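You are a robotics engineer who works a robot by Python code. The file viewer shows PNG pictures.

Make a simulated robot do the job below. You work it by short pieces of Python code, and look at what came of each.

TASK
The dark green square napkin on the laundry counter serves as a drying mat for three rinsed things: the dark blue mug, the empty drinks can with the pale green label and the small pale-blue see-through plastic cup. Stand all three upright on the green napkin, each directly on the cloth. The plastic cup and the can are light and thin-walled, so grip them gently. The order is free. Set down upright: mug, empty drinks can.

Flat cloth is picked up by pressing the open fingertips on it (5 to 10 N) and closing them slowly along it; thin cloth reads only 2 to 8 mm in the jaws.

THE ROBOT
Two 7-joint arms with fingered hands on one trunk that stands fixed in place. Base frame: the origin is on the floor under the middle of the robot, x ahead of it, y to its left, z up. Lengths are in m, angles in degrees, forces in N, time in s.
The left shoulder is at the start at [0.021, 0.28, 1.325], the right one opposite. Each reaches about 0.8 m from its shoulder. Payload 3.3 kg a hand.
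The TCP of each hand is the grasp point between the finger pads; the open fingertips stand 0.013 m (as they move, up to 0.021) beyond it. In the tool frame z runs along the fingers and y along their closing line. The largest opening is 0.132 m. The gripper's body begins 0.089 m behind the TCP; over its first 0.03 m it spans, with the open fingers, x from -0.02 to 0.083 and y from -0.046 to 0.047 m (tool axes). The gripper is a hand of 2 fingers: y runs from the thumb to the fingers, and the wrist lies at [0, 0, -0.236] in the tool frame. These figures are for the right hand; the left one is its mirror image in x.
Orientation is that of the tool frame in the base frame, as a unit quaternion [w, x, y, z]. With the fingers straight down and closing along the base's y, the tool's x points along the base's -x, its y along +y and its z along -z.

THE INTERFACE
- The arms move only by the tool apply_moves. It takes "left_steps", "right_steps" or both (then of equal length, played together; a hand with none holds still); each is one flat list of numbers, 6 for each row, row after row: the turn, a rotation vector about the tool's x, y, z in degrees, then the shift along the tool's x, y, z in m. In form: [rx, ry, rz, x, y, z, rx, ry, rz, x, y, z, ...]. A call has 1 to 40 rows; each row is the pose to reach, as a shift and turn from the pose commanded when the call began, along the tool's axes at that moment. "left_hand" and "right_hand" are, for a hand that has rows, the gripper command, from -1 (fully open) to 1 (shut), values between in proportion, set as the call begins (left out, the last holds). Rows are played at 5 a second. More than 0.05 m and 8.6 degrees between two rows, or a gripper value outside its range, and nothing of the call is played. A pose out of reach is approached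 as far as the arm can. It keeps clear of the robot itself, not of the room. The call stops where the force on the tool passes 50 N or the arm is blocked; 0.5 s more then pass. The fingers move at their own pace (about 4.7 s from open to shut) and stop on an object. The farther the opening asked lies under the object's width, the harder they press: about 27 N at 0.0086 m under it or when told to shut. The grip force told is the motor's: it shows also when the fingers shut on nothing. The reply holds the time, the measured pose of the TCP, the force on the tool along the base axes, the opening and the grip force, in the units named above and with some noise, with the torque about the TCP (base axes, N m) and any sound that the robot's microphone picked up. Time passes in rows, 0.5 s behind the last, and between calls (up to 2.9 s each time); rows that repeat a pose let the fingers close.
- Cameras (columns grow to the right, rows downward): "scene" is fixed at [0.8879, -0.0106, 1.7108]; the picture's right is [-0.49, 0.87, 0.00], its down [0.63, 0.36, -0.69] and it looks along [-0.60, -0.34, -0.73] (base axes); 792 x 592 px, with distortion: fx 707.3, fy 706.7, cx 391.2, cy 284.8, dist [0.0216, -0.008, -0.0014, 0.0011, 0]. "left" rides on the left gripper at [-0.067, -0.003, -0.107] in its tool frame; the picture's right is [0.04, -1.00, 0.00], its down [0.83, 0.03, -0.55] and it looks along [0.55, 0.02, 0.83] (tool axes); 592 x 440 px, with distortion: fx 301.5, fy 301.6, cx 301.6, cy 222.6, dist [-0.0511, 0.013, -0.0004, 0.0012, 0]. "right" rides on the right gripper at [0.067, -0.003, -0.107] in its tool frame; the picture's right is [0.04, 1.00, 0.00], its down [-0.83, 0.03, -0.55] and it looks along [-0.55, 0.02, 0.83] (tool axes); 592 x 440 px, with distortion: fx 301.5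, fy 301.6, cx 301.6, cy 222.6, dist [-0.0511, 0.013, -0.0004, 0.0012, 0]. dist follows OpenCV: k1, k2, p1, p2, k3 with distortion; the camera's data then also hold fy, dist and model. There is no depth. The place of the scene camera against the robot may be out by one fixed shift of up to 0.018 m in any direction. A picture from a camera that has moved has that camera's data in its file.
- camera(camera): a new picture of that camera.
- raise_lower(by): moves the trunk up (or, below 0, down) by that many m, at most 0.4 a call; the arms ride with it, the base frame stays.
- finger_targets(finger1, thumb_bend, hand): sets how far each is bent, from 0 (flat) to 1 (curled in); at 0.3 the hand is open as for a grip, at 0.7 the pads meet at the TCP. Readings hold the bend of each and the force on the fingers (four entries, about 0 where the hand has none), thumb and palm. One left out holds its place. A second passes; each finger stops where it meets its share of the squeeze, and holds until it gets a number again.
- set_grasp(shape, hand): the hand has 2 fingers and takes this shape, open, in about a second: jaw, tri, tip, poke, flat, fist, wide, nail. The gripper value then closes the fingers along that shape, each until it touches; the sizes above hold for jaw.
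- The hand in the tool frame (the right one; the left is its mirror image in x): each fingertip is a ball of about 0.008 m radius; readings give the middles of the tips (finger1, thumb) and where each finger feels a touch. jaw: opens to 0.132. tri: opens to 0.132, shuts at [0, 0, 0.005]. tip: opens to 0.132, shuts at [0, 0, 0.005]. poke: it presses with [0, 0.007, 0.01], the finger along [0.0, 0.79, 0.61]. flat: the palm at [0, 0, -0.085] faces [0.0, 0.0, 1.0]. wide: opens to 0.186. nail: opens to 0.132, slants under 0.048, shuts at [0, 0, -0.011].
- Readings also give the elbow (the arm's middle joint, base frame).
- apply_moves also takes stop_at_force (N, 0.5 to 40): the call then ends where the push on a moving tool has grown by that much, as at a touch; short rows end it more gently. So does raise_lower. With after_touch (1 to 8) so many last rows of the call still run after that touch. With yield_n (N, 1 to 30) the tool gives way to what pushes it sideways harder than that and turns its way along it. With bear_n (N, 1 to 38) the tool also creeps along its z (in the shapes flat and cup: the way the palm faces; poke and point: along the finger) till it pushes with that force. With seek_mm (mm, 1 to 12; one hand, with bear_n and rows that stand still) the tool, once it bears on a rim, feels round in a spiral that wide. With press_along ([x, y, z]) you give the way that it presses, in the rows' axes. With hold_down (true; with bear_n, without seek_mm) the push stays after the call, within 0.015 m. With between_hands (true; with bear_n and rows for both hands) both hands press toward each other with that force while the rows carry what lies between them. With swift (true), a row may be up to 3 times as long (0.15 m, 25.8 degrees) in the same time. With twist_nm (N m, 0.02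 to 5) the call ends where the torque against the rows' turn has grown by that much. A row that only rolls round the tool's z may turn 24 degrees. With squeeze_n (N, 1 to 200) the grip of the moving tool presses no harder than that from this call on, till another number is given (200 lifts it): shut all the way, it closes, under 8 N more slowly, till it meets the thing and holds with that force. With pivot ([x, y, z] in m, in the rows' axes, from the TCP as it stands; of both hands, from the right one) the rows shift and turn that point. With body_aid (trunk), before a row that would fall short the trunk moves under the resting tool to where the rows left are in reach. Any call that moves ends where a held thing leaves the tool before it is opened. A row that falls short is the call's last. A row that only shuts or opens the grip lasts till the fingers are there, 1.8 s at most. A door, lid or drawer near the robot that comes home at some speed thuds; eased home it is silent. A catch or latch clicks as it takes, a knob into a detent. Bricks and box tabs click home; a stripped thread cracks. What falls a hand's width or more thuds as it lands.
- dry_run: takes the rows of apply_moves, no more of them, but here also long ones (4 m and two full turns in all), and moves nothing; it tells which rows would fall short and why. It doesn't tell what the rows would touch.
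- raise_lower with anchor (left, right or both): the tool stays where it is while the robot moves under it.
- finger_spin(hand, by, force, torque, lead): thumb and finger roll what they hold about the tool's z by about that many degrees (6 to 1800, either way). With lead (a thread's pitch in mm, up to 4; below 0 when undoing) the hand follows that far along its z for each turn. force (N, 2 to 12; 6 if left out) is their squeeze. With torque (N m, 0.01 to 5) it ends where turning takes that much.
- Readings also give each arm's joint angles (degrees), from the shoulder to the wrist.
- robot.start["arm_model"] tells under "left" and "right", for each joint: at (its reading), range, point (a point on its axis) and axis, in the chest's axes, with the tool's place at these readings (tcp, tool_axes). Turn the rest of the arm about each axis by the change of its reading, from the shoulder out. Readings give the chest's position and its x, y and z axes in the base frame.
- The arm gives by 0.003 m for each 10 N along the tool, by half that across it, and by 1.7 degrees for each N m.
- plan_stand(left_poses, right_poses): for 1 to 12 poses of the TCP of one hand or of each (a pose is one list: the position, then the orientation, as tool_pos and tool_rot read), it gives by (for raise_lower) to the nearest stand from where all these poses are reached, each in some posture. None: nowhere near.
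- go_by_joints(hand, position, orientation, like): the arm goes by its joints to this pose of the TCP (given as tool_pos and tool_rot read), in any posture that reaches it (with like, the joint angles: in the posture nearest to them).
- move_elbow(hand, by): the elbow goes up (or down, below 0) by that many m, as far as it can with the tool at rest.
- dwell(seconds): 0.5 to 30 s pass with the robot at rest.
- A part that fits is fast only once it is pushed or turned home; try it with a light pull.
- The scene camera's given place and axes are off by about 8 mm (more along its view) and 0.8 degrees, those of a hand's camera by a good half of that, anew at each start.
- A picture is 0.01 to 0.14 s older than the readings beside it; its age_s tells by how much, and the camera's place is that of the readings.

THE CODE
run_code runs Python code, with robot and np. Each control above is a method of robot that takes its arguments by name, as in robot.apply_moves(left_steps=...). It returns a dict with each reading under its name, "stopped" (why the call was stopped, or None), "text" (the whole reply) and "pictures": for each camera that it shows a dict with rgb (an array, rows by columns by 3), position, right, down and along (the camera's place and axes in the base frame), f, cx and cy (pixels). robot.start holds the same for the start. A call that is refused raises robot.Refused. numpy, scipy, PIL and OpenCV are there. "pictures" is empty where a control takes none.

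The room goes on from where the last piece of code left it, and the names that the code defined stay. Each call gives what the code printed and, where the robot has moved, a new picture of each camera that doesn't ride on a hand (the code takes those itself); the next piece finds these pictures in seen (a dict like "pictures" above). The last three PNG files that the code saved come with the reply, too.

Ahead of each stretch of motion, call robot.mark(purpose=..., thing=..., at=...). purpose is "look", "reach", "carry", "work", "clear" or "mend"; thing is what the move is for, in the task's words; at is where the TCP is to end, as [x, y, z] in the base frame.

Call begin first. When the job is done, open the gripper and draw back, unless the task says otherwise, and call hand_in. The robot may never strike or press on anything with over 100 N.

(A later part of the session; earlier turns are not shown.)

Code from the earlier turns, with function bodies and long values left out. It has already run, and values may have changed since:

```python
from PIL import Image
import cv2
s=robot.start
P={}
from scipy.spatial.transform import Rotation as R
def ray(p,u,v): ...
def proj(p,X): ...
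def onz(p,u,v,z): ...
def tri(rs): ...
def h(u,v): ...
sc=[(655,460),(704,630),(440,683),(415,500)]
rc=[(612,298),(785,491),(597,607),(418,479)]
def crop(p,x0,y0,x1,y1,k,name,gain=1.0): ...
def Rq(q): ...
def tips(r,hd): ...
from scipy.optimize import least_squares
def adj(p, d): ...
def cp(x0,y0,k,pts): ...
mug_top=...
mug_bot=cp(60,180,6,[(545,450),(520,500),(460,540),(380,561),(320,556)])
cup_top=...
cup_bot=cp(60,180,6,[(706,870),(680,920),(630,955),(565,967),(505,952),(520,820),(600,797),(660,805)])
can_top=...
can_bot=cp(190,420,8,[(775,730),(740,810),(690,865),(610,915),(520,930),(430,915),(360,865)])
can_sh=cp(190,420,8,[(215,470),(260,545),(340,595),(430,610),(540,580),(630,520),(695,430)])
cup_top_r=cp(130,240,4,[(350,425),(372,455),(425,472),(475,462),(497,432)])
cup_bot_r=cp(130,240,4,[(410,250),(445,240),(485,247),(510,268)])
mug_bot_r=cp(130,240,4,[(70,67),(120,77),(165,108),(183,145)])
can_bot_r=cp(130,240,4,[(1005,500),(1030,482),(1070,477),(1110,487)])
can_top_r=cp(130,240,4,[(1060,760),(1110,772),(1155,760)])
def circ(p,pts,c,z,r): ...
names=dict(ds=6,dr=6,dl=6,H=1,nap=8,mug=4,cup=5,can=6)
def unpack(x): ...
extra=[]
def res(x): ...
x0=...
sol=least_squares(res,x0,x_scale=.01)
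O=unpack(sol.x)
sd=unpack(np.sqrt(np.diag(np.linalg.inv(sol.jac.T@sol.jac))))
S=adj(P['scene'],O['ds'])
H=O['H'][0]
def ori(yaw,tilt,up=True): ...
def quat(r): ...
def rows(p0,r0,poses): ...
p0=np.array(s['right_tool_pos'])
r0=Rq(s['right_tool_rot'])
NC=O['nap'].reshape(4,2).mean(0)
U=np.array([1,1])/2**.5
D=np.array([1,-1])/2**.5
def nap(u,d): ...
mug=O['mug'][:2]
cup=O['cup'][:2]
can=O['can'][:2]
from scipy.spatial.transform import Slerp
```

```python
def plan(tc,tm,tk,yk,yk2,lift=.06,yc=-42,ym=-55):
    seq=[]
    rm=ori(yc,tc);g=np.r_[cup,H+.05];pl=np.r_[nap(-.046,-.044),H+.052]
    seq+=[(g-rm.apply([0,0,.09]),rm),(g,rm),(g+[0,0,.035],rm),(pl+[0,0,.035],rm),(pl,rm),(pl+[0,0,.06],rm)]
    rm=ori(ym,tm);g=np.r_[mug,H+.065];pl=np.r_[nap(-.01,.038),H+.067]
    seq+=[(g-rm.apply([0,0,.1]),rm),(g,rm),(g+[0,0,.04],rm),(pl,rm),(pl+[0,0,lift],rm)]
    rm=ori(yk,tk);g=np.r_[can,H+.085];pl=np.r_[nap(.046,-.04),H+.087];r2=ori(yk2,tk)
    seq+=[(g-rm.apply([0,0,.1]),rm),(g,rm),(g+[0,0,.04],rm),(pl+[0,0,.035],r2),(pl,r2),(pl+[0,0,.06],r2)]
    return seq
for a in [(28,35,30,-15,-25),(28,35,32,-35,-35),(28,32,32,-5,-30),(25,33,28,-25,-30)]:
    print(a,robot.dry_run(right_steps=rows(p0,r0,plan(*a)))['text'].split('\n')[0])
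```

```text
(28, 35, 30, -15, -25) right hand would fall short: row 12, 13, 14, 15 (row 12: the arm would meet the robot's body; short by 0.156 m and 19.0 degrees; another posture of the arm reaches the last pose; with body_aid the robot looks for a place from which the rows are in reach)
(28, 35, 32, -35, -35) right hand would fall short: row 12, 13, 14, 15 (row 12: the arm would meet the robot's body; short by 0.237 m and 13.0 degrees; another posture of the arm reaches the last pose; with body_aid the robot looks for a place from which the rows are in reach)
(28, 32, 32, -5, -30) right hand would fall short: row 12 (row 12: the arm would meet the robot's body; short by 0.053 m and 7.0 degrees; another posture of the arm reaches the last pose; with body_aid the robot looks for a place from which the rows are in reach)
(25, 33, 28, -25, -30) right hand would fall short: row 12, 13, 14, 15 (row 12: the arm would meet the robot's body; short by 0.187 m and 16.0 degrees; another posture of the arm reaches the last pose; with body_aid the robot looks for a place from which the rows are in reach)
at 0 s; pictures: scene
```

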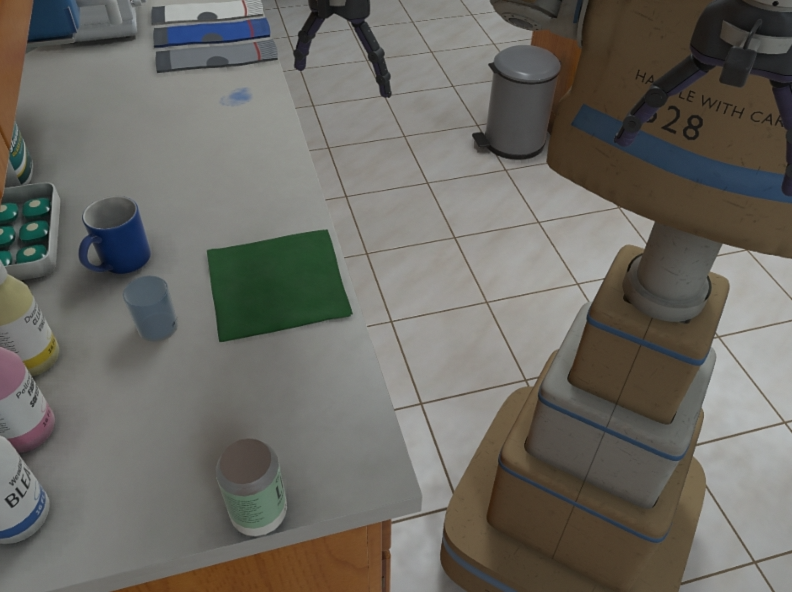

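```python
for a in [(28,33,32,5,-15),(28,33,32,10,-10),(28,33,30,0,-15),(28,33,30,15,0)]:
    print(a,robot.dry_run(right_steps=rows(p0,r0,plan(*a)))['text'].split('\n')[0])
for a in [(28,33,32,-15,-25),(28,33,32,0,-25)]:
    print('can first',a,robot.dry_run(right_steps=rows(p0,r0,plan(*a)[11:]))['text'].split('\n')[0])
```

```text
(28, 33, 32, 5, -15) right hand would fall short: row 12, 13, 14, 15 (row 12: joint 3 at its end (1 is at the shoulder); short by 0.175 m and 154.0 degrees; another posture of the arm reaches the last pose; with body_aid the robot looks for a place from which the rows are in reach)
(28, 33, 32, 10, -10) right hand would fall short: row 12, 13, 14, 15 (row 12: joint 3 at its end (1 is at the shoulder); short by 0.18 m and 157.0 degrees; another posture of the arm reaches the last pose; with body_aid the robot looks for a place from which the rows are in reach)
(28, 33, 30, 0, -15) every row is in reach
(28, 33, 30, 15, 0) right hand would fall short: row 12, 13, 14, 15 (row 12: joint 3 at its end (1 is at the shoulder); short by 0.181 m and 155.0 degrees; another posture of the arm reaches the last pose; with body_aid the robot looks for a place from which the rows are in reach)
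can first (28, 33, 32, -15, -25) right hand would fall short: row 1, 2, 3, 4 (row 1: the arm would meet the robot's body; short by 0.269 m and 85.0 degrees; another posture of the arm reaches the last pose; with body_aid the robot looks for a place from which the rows are in reach)
can first (28, 33, 32, 0, -25) right hand would fall short: row 1, 2, 3, 4 (row 1: the arm would meet the robot's body; short by 0.219 m and 76.0 degrees; another posture of the arm reaches the last pose; with body_aid the robot looks for a place from which the rows are in reach)
at 0 s; pictures: scene
```

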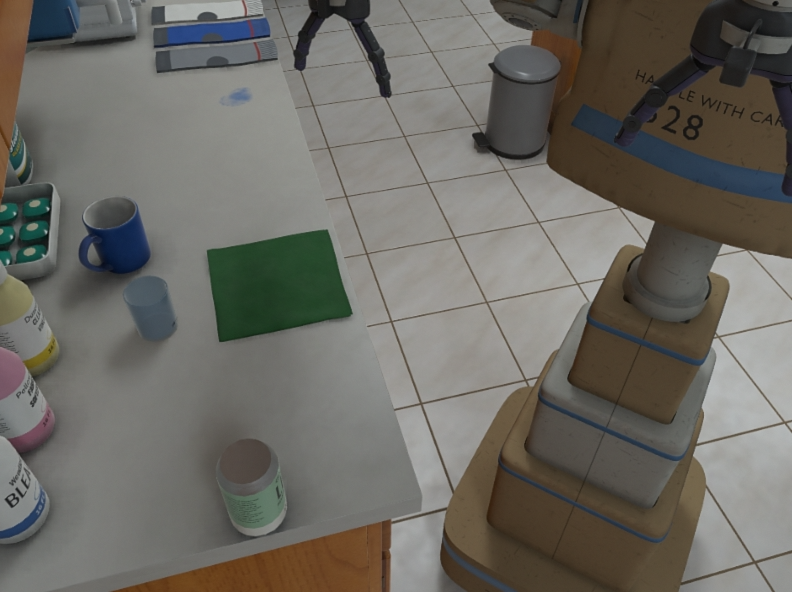

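```python
from scipy.interpolate import BSpline
cmd=[p0.copy(),r0]
def gw(w): return float(np.clip(1-w/.066,-1,1))
def path(ctrl,r1,step=.035,ang=7.5,rs=(0,1),nmin=3):
    # smooth B-spline through control polygon from the commanded pose, eased in and out
    C=np.array([cmd[0]]+[np.array(c) for c in ctrl]);k=min(2,len(C)-1)
    kn=np.r_[np.zeros(k),np.linspace(0,1,len(C)-k+1),np.ones(k)]
    t=np.linspace(0,1,400);X=BSpline(kn,C,k)(t);L=np.r_[0,np.cumsum(np.linalg.norm(np.diff(X,axis=0),axis=1))]
    sl=Slerp([0,1],R.concatenate([cmd[1],r1]))
    for n in range(nmin,41):
        v=np.minimum(1,np.minimum(np.arange(n)+.6,n-np.arange(n)-.4)/2.5);f=np.r_[0,np.cumsum(v)]/v.sum()
        Q=np.stack([np.interp(f*L[-1],L,X[:,i]) for i in range(3)],1)
        rr=sl(np.clip((f-rs[0])/(rs[1]-rs[0]),0,1))
        if np.linalg.norm(np.diff(Q,axis=0),axis=1).max()<=step and np.degrees((rr[:-1].inv()*rr[1:]).magnitude()).max()<=ang:break
    return [(Q[i],rr[i]) for i in range(1,n+1)]
def show(r):
    print({k.replace('right_',''):v for k,v in r.items() if k.startswith('right_') or k in('stopped','time','chest position')})
    print([l for l in r['text'].split('\n') if not l.startswith(('left_','right_','chest','trunk','time'))])
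def dry(ps): 
    t=robot.dry_run(right_steps=rows(cmd[0],cmd[1],ps))['text'].split('\n')[0];print(t);return t.startswith('every')
def go(ps,**kw):
    global last
    r=robot.apply_moves(right_steps=rows(cmd[0],cmd[1],ps),**kw);last=r
    if r['stopped']: cmd[:]=[np.array(r['right_tool_pos']),Rq(r['right_tool_rot'])]
    else: cmd[:]=[np.array(ps[-1][0]),ps[-1][1]]
    show(r);print('err',np.array(r['right_tool_pos'])-cmd[0],(Rq(r['right_tool_rot'])*cmd[1].inv()).as_rotvec(degrees=True))
    return r
def mark(p,t,a): robot.mark(purpose=p,thing=t,at=[float(v) for v in a])
def snap(c,name=None,circles=(),k=2,gain=1.2):
    p=robot.camera(camera=c)['pictures'][c]
    if name:
        q=adj(p,O['dr'] if c=='right' else O['ds'])
        a=cv2.resize(np.clip(p['rgb']*gain,0,255).astype(np.uint8),None,fx=k,fy=k,interpolation=cv2.INTER_CUBIC)
        for (c0,z,r) in circles:
            th=np.linspace(0,2*np.pi,24,endpoint=False)
            for u,v in proj(q,np.c_[c0[0]+r*np.cos(th),c0[1]+r*np.sin(th),np.full(24,z)]):
                if abs(u)<2000 and abs(v)<2000: cv2.circle(a,(int((u+.5)*k),int((v+.5)*k)),2,(255,0,0),-1)
        Image.fromarray(a).save(name)
    return p
rc_=ori(-42,28);gc=np.r_[cup,H+.052];pre=gc-rc_.apply([0,0,.085])
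ps=path([pre-rc_.apply([0,0,.08]),pre],rc_,ang=8.2)
print(len(ps))
if dry(ps):
    mark('reach','small pale-blue see-through plastic cup',gc)
    go(ps,right_hand=gw(.092))
    CI=[(cup,H+.075,.029),(cup,H,.028),(mug,H+.0933,.039),(mug,H,.039)]
    R1=snap('right','a.png',CI);S1=snap('scene','b.png');st1=last
```

```text
20
every row is in reach
{'stopped': None, 'time': 4.5, 'tool_pos': [0.44, -0.5971, 1.0404], 'tool_rot': [0.087, 0.905, -0.349, 0.226], 'force': [0.0, -0.1, -0.8], 'moment': [0.01, -0.03, -0.02], 'gripper_width': 0.0895, 'grip_force': 0.1, 'shape': 'jaw', 'bend': [0.42, 0.44], 'finger forces': [0.0, 0.0, 0.0, 0.0, 0.0, 0.0], 'fingertips': [[0.0005, 0.0537, 0.0046], [-0.0002, -0.0551, 0.0054]], 'joint angles': [94.7, -1.6, 97.9, 89.8, 62.4, -15.7, -44.0], 'elbow': [0.3107, -0.2974, 1.3436], 'chest position': [0.0055, -0.0022, 1.3233]}
["right joints allow a turn about the tool's z of: [240.0, -140.0]"]
err [-0.0007 -0.0012 -0.    ] [-0.0127 -0.0378 -0.1728]
at 5 s; pictures: scene, a.png, b.png
```

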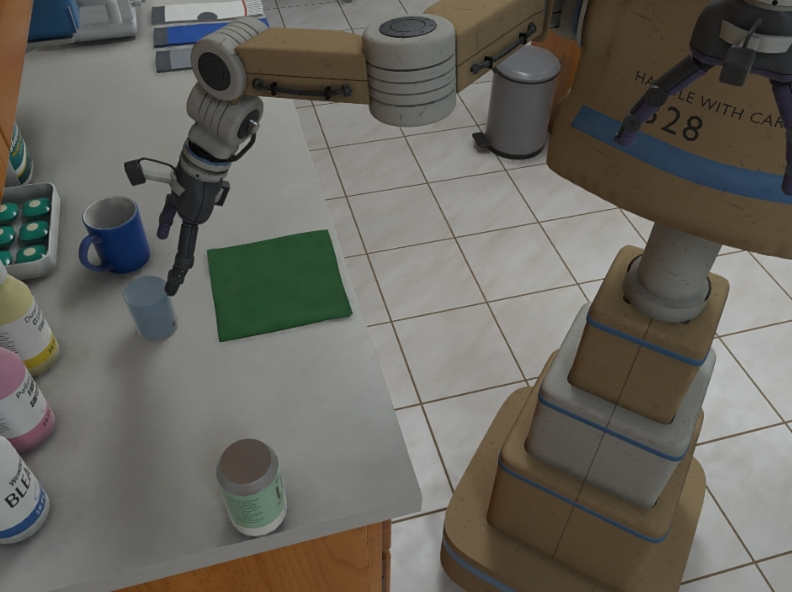

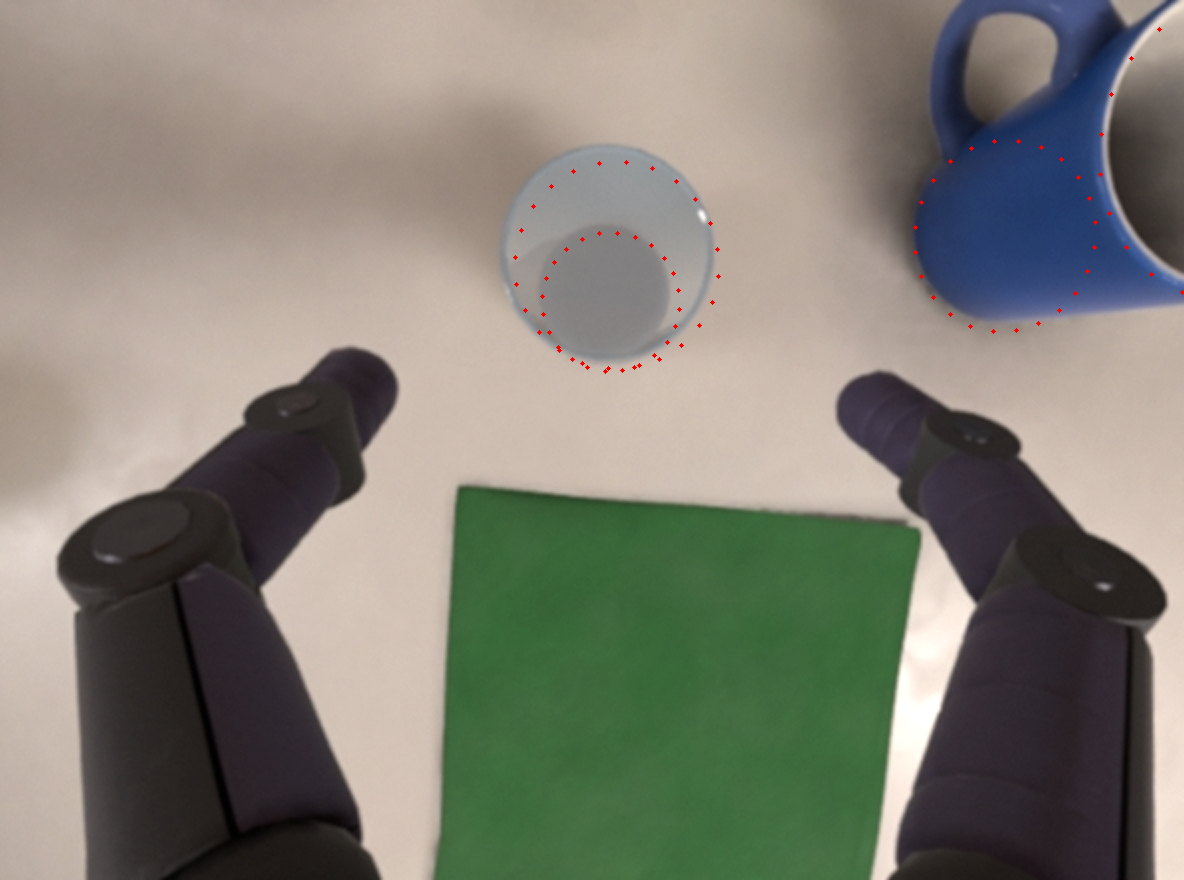

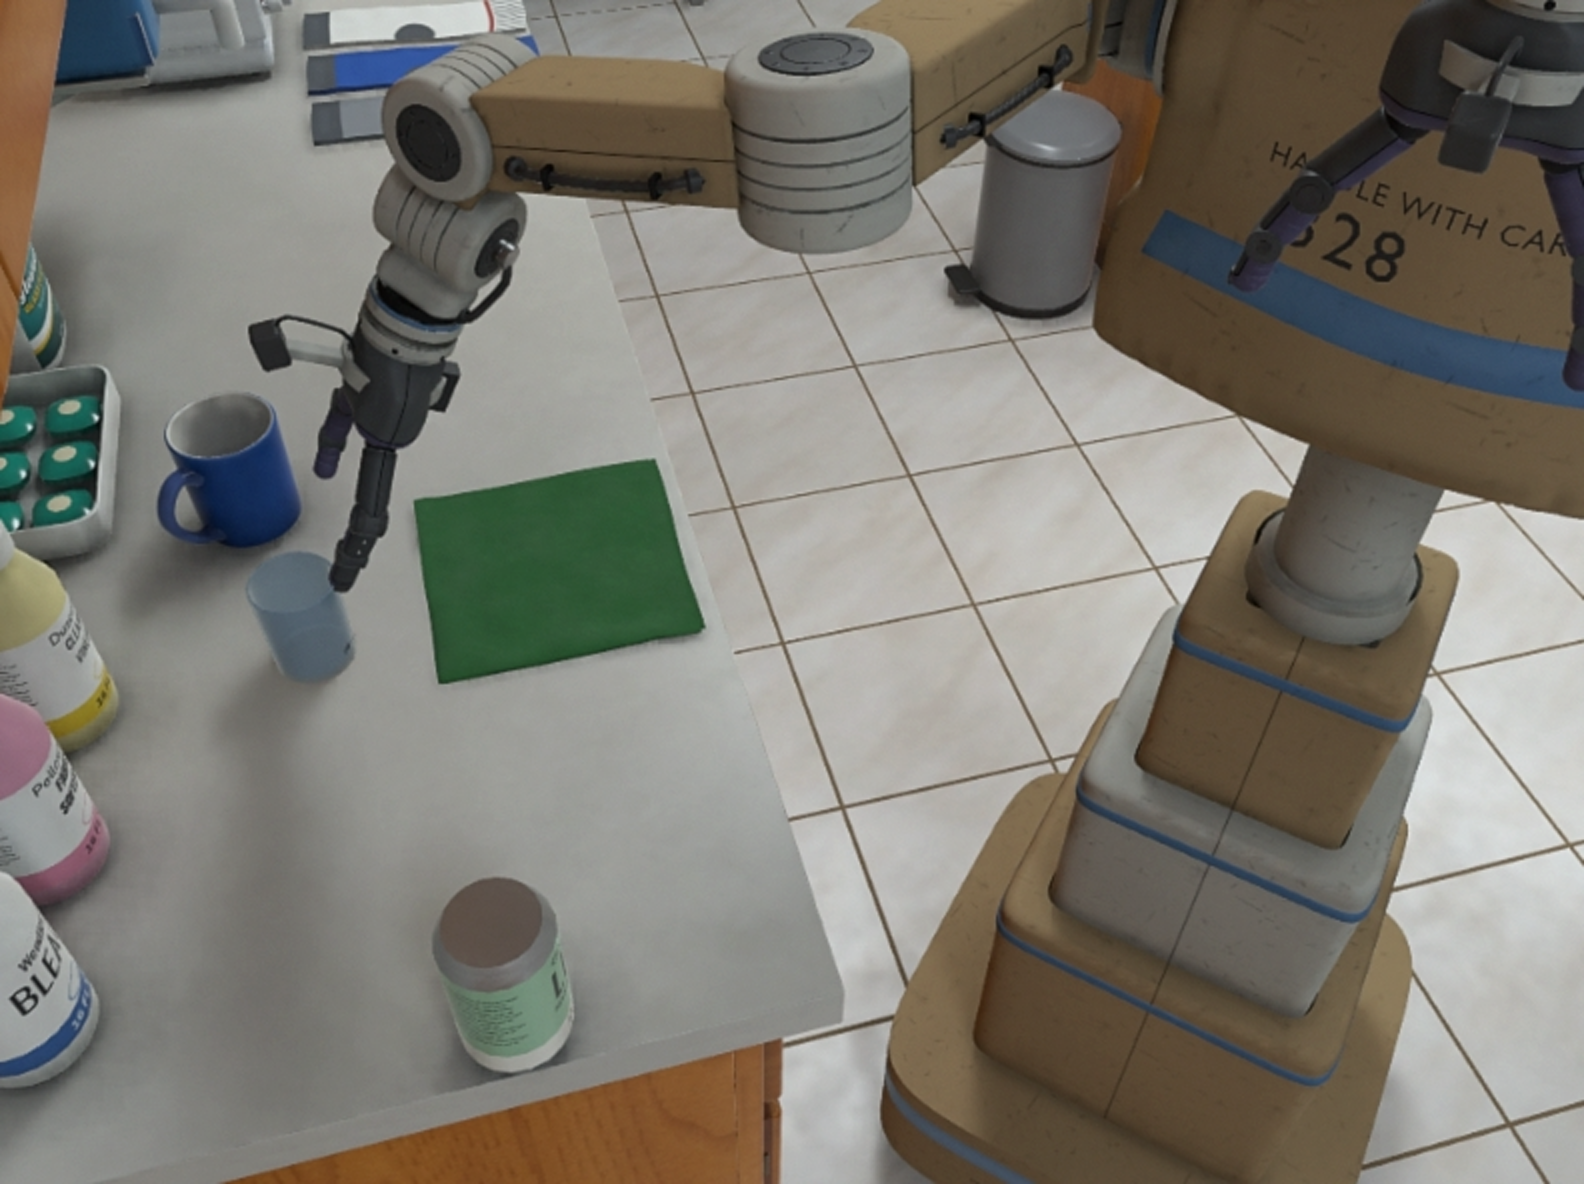

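```python
def hh(pts): return [h(*a) for a in pts]
def e1(o):
    H=o['H'][0];Rr=adj(R1,o['dr']);S=adj(P['scene'],o['ds']);c=o['cup'];m=o['mug']
    N=np.c_[o['nap'].reshape(4,2),np.full(4,H+.002)]
    return [circ(Rr,hh([(501,252),(532,176),(608,143),(684,175),(716,252),(684,329),(608,361),(532,328)]),c,H+c[2],c[3]),
      circ(Rr,hh([(915,225),(922,270),(950,303),(928,180)]),m,H+.002,m[3]),
      circ(Rr,hh([(1102,150),(1117,70),(1165,5),(1125,235),(1170,277)]),m,H+m[2],m[3])/1.5,
      (proj(Rr,N[2:])-hh([(458,486),(921,528)])).ravel(),
      (proj(Rr,tips(st1,'right'))-hh([(876,408),(358,384)])).ravel()/3,
      (proj(S,tips(st1,'right'))-hh([(326,466),(343,577)])).ravel()]
extra.append(e1)
def refit():
    global sol,O,S,H,mug,cup,can,NC
    sol=least_squares(res,sol.x,x_scale=.01);O=unpack(sol.x)
    for k,v in O.items():print(k,v)
    print(sol.fun.round(1))
    S=adj(P['scene'],O['ds']);H=O['H'][0];mug=O['mug'][:2];cup=O['cup'][:2];can=O['can'][:2];NC=O['nap'].reshape(4,2).mean(0)
refit()
```

```text
ds [ 0.0067  0.0066 -0.007   0.0051  0.0108  0.0012]
dr [-0.0067 -0.0095 -0.0029 -0.0007  0.0027  0.0035]
dl [-0.0005 -0.0031 -0.0014 -0.0019 -0.0004  0.0014]
H [0.9157]
nap [ 0.1726 -0.5247  0.3143 -0.3898  0.4514 -0.5254  0.3136 -0.6621]
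mug [ 0.3891 -0.7652  0.0929  0.0391]
cup [ 0.4729 -0.6222  0.0749  0.0297  0.0279]
can [ 0.6309 -0.3209  0.1186  0.0265  0.0319  0.1025]
[ 0.7  0.7 -0.7  0.4  0.9  0.1 -1.1 -1.6 -0.5 -0.2  0.7  0.9 -0.1 -0.5
 -0.2 -0.5 -0.1  0.4  0.6 -0.2  0.4  0.3 -0.5  0.2  0.3 -0.1 -0.2 -1.2
 -0.5 -0.2  0.  -1.2 -0.5 -0.4 -0.2 -0.4  0.2  0.6  0.2  0.5  0.4  0.2
 -0.1  1.7 -0.6 -0.9 -0.2 -0.   0.4  0.3 -0.1 -0.1  0.4  0.6  0.1  0.1
 -0.4 -0.3 -0.3 -0.4  0.  -0.2 -0.3 -0.7 -1.6 -0.6 -0.2 -0.4  0.3 -0.3
 -0.5  0.1 -0.2 -0.2 -1.  -0.6 -0.7 -0.4  0.1  0.4  0.7  0.4  0.1 -0.4
 -1.2 -1.2 -0.4 -0.8 -0.9 -1.6 -0.3  0.1  0.4  0.7  0.1 -0.2 -0.6 -0.3
  0.3  0.3  0.4 -0.2 -0.   0.2  0.3 -0.3  0.8 -0.1 -0.7 -0.6 -0.8 -0.1
  0.6  1.   0.5  0.1  0.1 -0.5 -0.3  0.8 -1.2 -0.5 -0.8 -0.2 -0.1  0.4
  0.   0.5  0.2  0.3  0.2  0.5  0.1  0.2  0.1  0.   0.8 -0.5 -0.5 -0.6
 -0.1  0.9  0.7  0.6  0.2  0.5 -0.4 -0.2 -0.1 -0.2  0.3  0.7 -0.5  0.6
 -0.1 -0.7]
at 5 s; pictures: none, as the robot has not moved
```

```python
f_=lambda yaw:np.array([np.cos(np.radians(yaw)),np.sin(np.radians(yaw)),0])
gc=np.r_[cup,H+.053]-.0025*f_(-42)+[.0005,.001,0]
mark('reach','small pale-blue see-through plastic cup',gc)
go(path([gc],rc_,step=.02))
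r=go([(gc,rc_)]*8,right_hand=1,squeeze_n=3)
R2=snap('right','a.png',[(cup,H+.075,.0297)])
```

```text
{'stopped': None, 'time': 7.0, 'tool_pos': [0.4699, -0.618, 0.9718], 'tool_rot': [0.087, 0.905, -0.349, 0.226], 'force': [0.2, 0.6, 0.3], 'moment': [0.0, -0.01, 0.01], 'gripper_width': 0.0895, 'grip_force': 0.0, 'shape': 'jaw', 'bend': [0.42, 0.44], 'finger forces': [0.0, 0.0, 0.0, 0.0, 0.0, 0.1], 'fingertips': [[0.0005, 0.0537, 0.0046], [-0.0002, -0.0551, 0.0054]], 'joint angles': [86.6, 5.1, 105.0, 72.0, 51.4, -15.1, -32.5], 'elbow': [0.3107, -0.3309, 1.2996], 'chest position': [0.0051, -0.0041, 1.3258]}
["right joints allow a turn about the tool's z of: [230.0, -360.0]"]
err [-0.0016  0.0015  0.0031] [-0.0127 -0.0378 -0.1728]
{'stopped': None, 'time': 10.4, 'tool_pos': [0.4702, -0.6177, 0.9716], 'tool_rot': [0.087, 0.905, -0.35, 0.226], 'force': [0.1, -0.3, 0.3], 'mean force': [0.08, 0.03, 0.1], 'moment': [0.04, -0.01, 0.03], 'gripper_width': 0.0549, 'grip_force': 3.6, 'shape': 'jaw', 'bend': [0.55, 0.52], 'finger forces': [2.6, 0.0, 0.0, 0.1, 2.7, 0.0], 'fingertips': [[0.0007, 0.0326, 0.0052], [-0.0006, -0.0383, 0.0054]], 'touch': [[0.0003, 0.0264, 0.0055], [0.0007, -0.0309, 0.0051]], 'joint angles': [86.6, 5.1, 105.0, 71.9, 51.4, -15.0, -32.4], 'elbow': [0.308, -0.3331, 1.2967], 'chest position': [0.0051, -0.0041, 1.3258]}
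["right joints allow a turn about the tool's z of: [230.0, -360.0]"]
err [-0.0013  0.0018  0.0029] [ 0.0132 -0.0477 -0.2766]
at 10 s; pictures: scene, a.png
```

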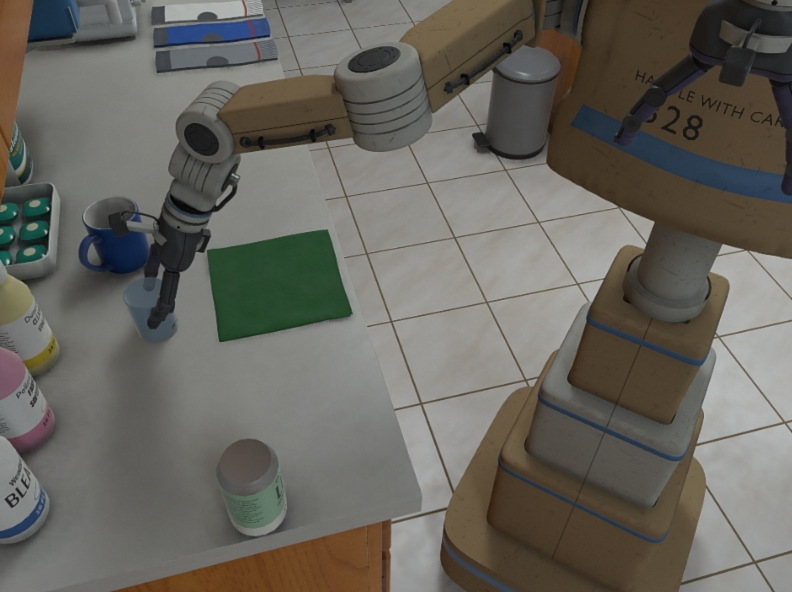

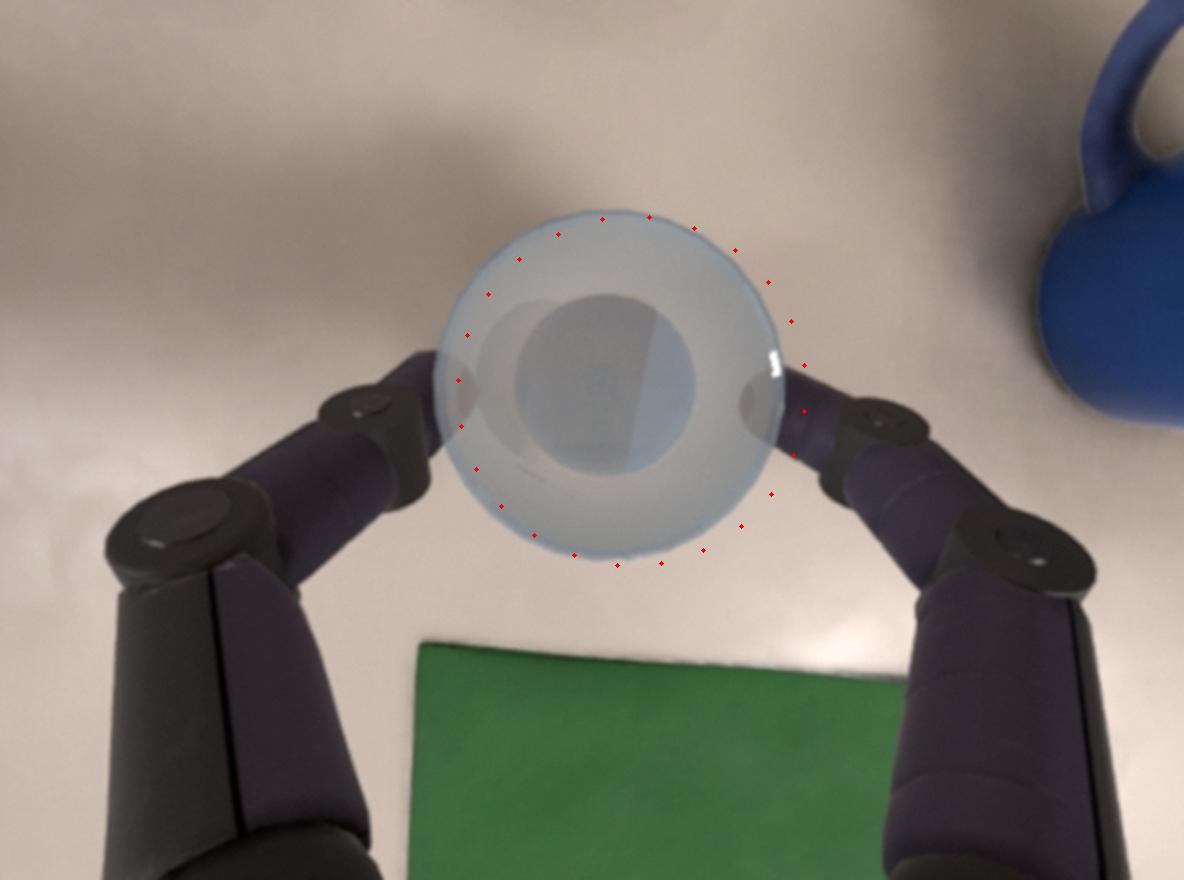

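```python
tg=np.array(last['right_tool_pos']);off=onz(adj(R2,O['dr']),*h(610,385),H+.075)[:2]-tg[:2];print(off)
cupP=nap(-.046,-.044)
pl=np.r_[cupP-off,tg[2]+.002]
ps=path([gc+[0,0,.05],pl+[0,0,.05],pl+[0,0,.012]],rc_,step=.025)
if dry(ps):
    mark('carry','small pale-blue see-through plastic cup',pl)
    go(ps)
    R3=snap('right','a.png',[(cupP,H,.028)]);S3=snap('scene');crop(S3,170,170,380,360,5,'b.png',1.4)
```

```text
[ 0.0065 -0.0027]
every row is in reach
{'stopped': None, 'time': 13.5, 'tool_pos': [0.2414, -0.5219, 0.9883], 'tool_rot': [0.087, 0.905, -0.349, 0.225], 'force': [-0.2, 0.5, 0.1], 'moment': [-0.01, -0.02, -0.03], 'gripper_width': 0.0549, 'grip_force': 3.3, 'shape': 'jaw', 'bend': [0.55, 0.52], 'finger forces': [2.8, 0.1, 0.0, 0.0, 2.8, 0.0], 'fingertips': [[0.0007, 0.0326, 0.0052], [-0.0006, -0.0383, 0.0054]], 'touch': [[-0.0002, 0.0266, 0.0053], [0.0012, -0.0312, 0.0047]], 'joint angles': [100.7, 10.9, 117.7, 139.9, 70.0, -42.3, -106.1], 'elbow': [0.3009, -0.3601, 1.3606], 'chest position': [0.0044, -0.0033, 1.324]}
["right joints allow a turn about the tool's z of: [270.0, -60.0]"]
err [-0.0015  0.0023  0.0027] [ 0.0272  0.066  -0.1828]
at 14 s; pictures: scene, a.png, b.png
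```

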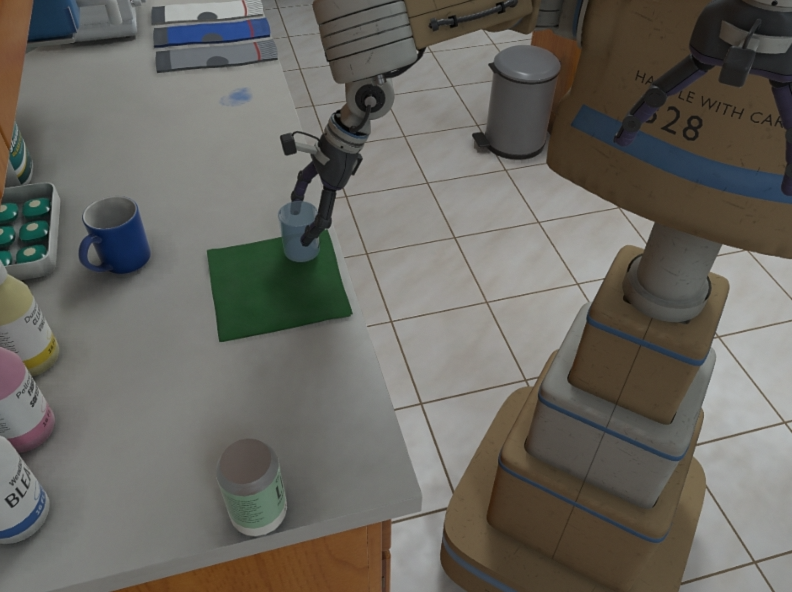

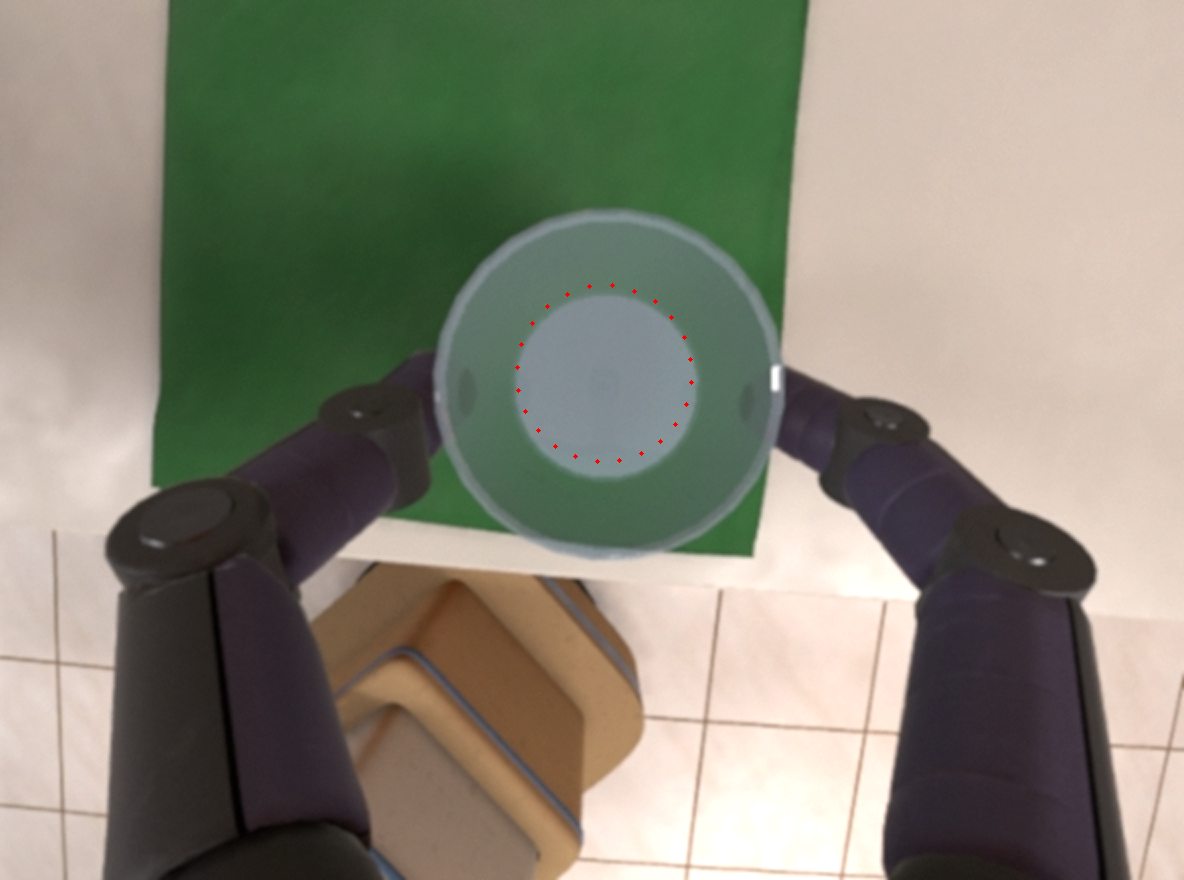

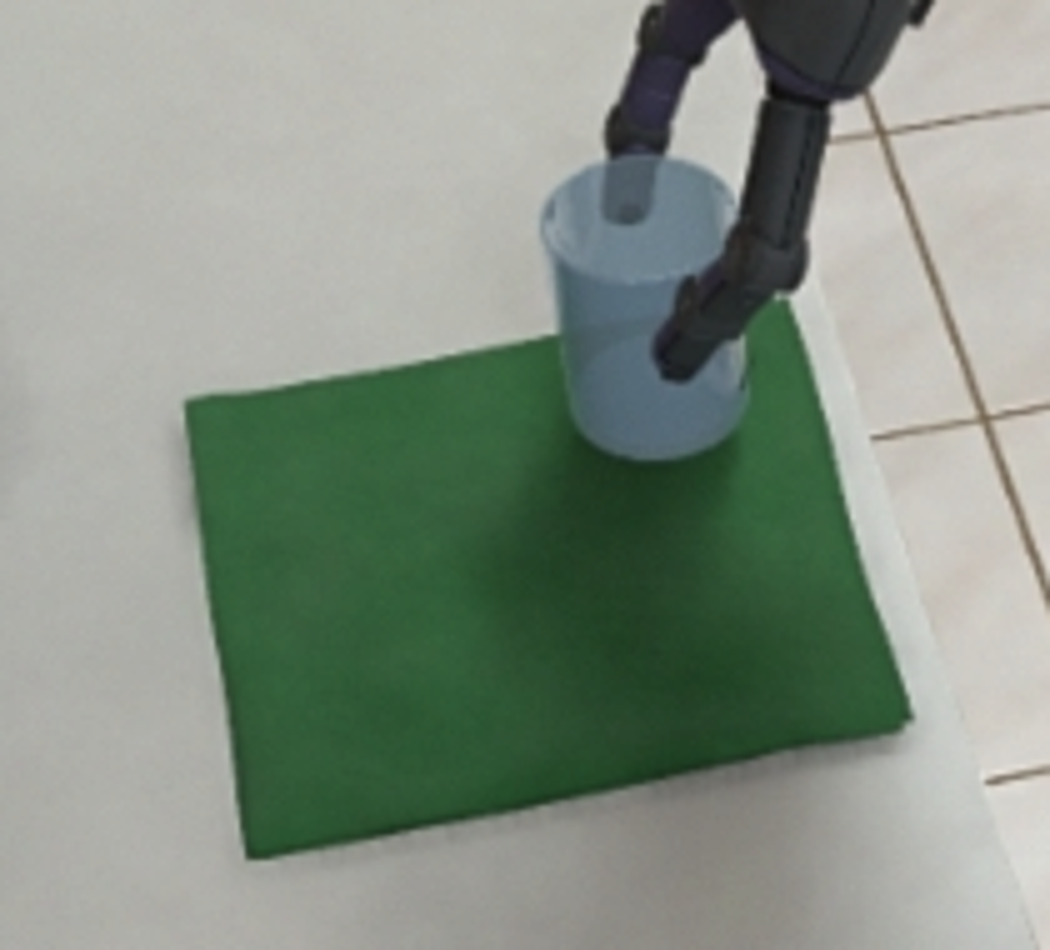

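```python
def sync(): cmd[0]=np.array(last['right_tool_pos'])
sync();a=cmd[0].copy()
zs=[.985,.982,.980,.978,.9765,.975,.9735,.972,.9705]
r=go([(np.r_[a[:2],z],cmd[1]) for z in zs],stop_at_force=1.5)
R3=snap('right','a.png',[(cupP,H,.028)]);S3=snap('scene');crop(S3,170,170,380,360,5,'b.png',1.4)
```

```text
{'stopped': "stopped in row 6 (right hand): the force on the tool changed by as much as was asked; the commanded pose now lies on the row's line, as far along as the tool got", 'time': 15.2, 'tool_pos': [0.2427, -0.5222, 0.9781], 'tool_rot': [0.087, 0.905, -0.349, 0.225], 'force': [-0.2, -0.6, -0.3], 'moment': [-0.02, 0.02, 0.01], 'gripper_width': 0.0547, 'grip_force': 3.4, 'shape': 'jaw', 'bend': [0.55, 0.52], 'finger forces': [2.9, 0.0, 0.0, 0.0, 2.8, 0.0], 'fingertips': [[0.0007, 0.0326, 0.0052], [-0.0006, -0.0383, 0.0054]], 'touch': [[-0.0004, 0.0274, 0.0053], [0.001, -0.0316, 0.0053]], 'joint angles': [98.6, 10.9, 119.2, 138.4, 69.7, -44.0, -104.6], 'elbow': [0.3007, -0.363, 1.3514], 'chest position': [0.0042, -0.0031, 1.324]}
["right joints allow a turn about the tool's z of: [270.0, -70.0]", "stopped in row 6 (right hand): the force on the tool changed by as much as was asked; the commanded pose now lies on the row's line, as far along as the tool got"]
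err [0. 0. 0.] [0. 0. 0.]
at 15 s; pictures: scene, a.png, b.png
```

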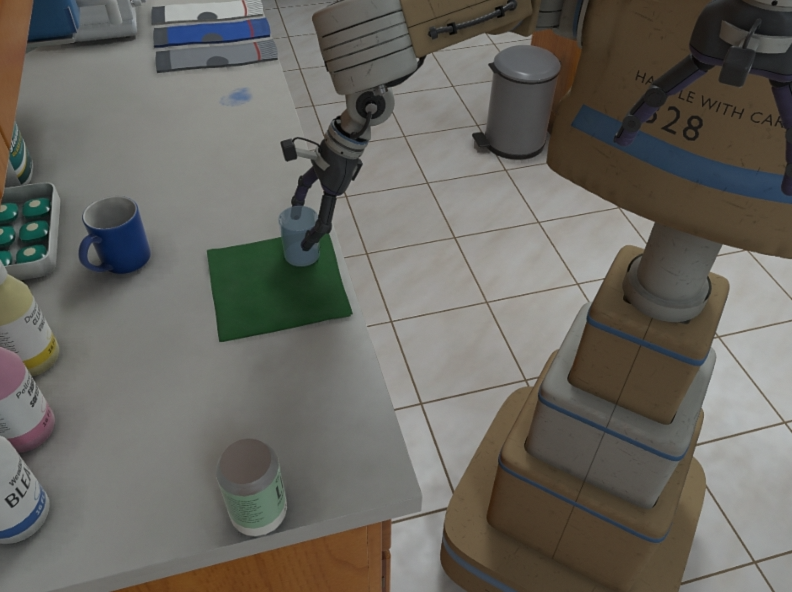

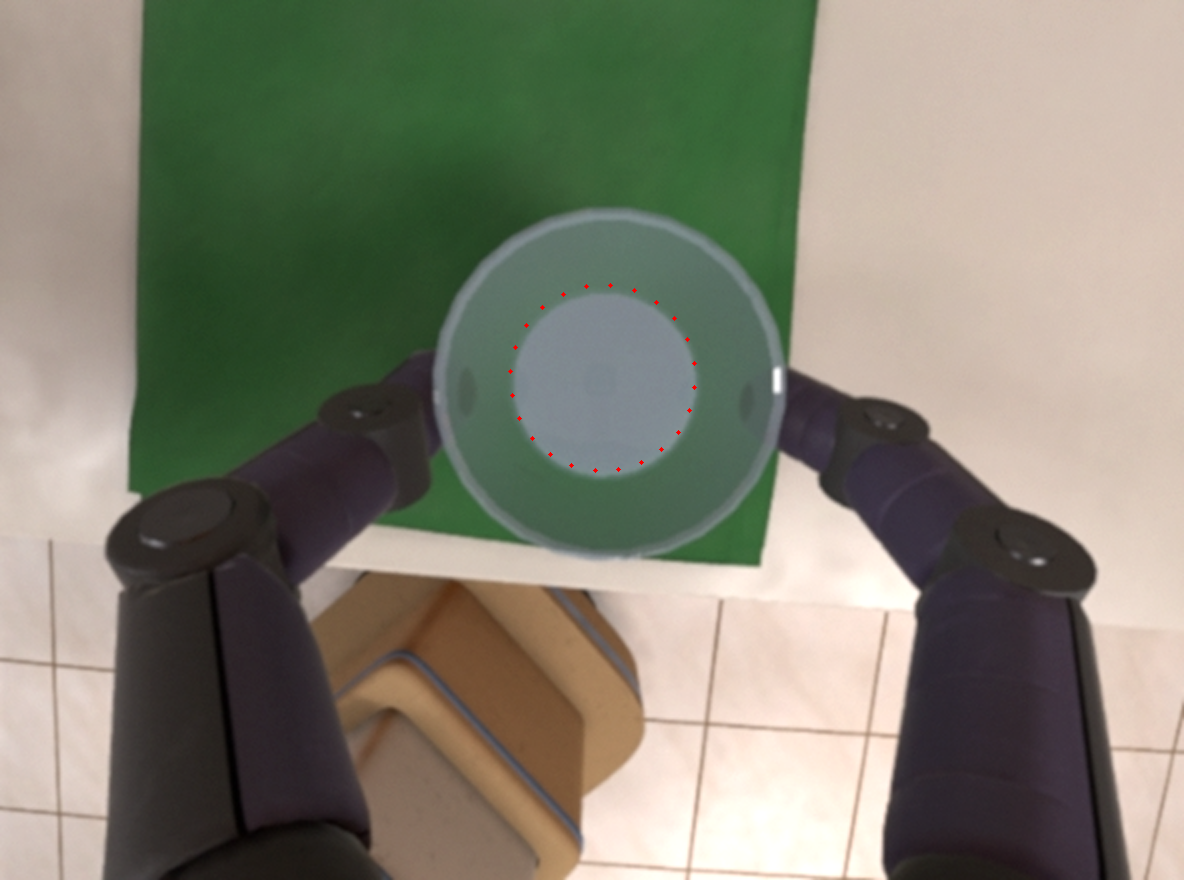

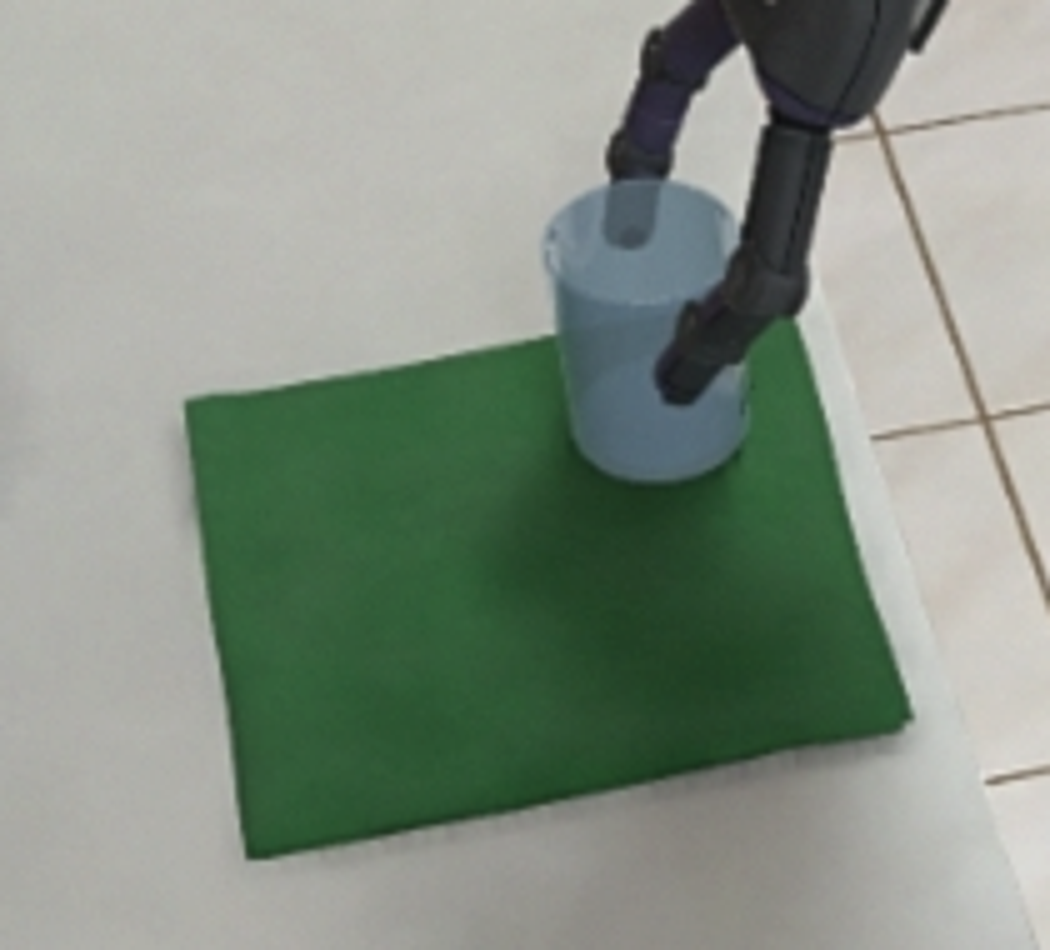

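```python
a=cmd[0].copy()
mark('clear','small pale-blue see-through plastic cup',a+[0,0,.05])
go([(a,cmd[1])],right_hand=gw(.088))
rm=ori(-57,33);gm=np.r_[mug,H+.068]-.002*f_(-57);pre=gm-rm.apply([0,0,.085])
ps=path([a+[0,0,.075]+.008*f_(-42),pre+[0,0,.02]-.03*f_(-57),pre],rm,rs=(.25,1))
ok=dry(ps)
if ok and last['right_gripper_width']>.075:
    mark('reach','dark blue mug',gm)
    go(ps,right_hand=gw(.114))
    R4=snap('right','a.png',[(mug,H+.093,.039),(mug,H,.039)]);st4=last;S4=snap('scene');crop(S4,60,150,380,360,4,'b.png',1.4)
```

```text
{'stopped': None, 'time': 16.5, 'tool_pos': [0.2427, -0.5222, 0.978], 'tool_rot': [0.087, 0.905, -0.349, 0.225], 'force': [-0.6, -0.3, 0.8], 'mean force': [-0.07, 0.03, 0.11], 'moment': [0.01, 0.0, 0.01], 'gripper_width': 0.0863, 'grip_force': 0.0, 'shape': 'jaw', 'bend': [0.44, 0.44], 'finger forces': [0.0, 0.0, 0.1, 0.1, 0.0, 0.1], 'fingertips': [[-0.0001, 0.0517, 0.0044], [-0.0001, -0.0527, 0.0045]], 'joint angles': [98.6, 10.9, 119.2, 138.3, 69.7, -44.0, -104.5], 'elbow': [0.3007, -0.363, 1.3514], 'chest position': [0.0042, -0.0032, 1.324]}
["right joints allow a turn about the tool's z of: [270.0, -70.0]"]
err [ 0.      0.     -0.0001] [0. 0. 0.]
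every row is in reach
{'stopped': None, 'time': 18.9, 'tool_pos': [0.3639, -0.7243, 1.0554], 'tool_rot': [0.136, 0.842, -0.458, 0.25], 'force': [-0.6, -0.6, -0.1], 'moment': [0.01, 0.03, -0.01], 'gripper_width': 0.1142, 'grip_force': 0.1, 'shape': 'jaw', 'bend': [0.35, 0.36], 'finger forces': [0.0, 0.1, 0.0, 0.0, 0.0, 0.0], 'fingertips': [[-0.0001, 0.0653, 0.0047], [0.0004, -0.066, 0.0047]], 'joint angles': [102.2, 16.7, 104.8, 86.6, 49.8, -12.1, -46.8], 'elbow': [0.2897, -0.3908, 1.3722], 'chest position': [0.0053, -0.0039, 1.3237]}
["right joints allow a turn about the tool's z of: [250.0, -150.0]"]
err [0.0011 0.0004 0.0005] [-0.0631 -0.0393 -0.0877]
at 19 s; pictures: scene, a.png, b.png
```

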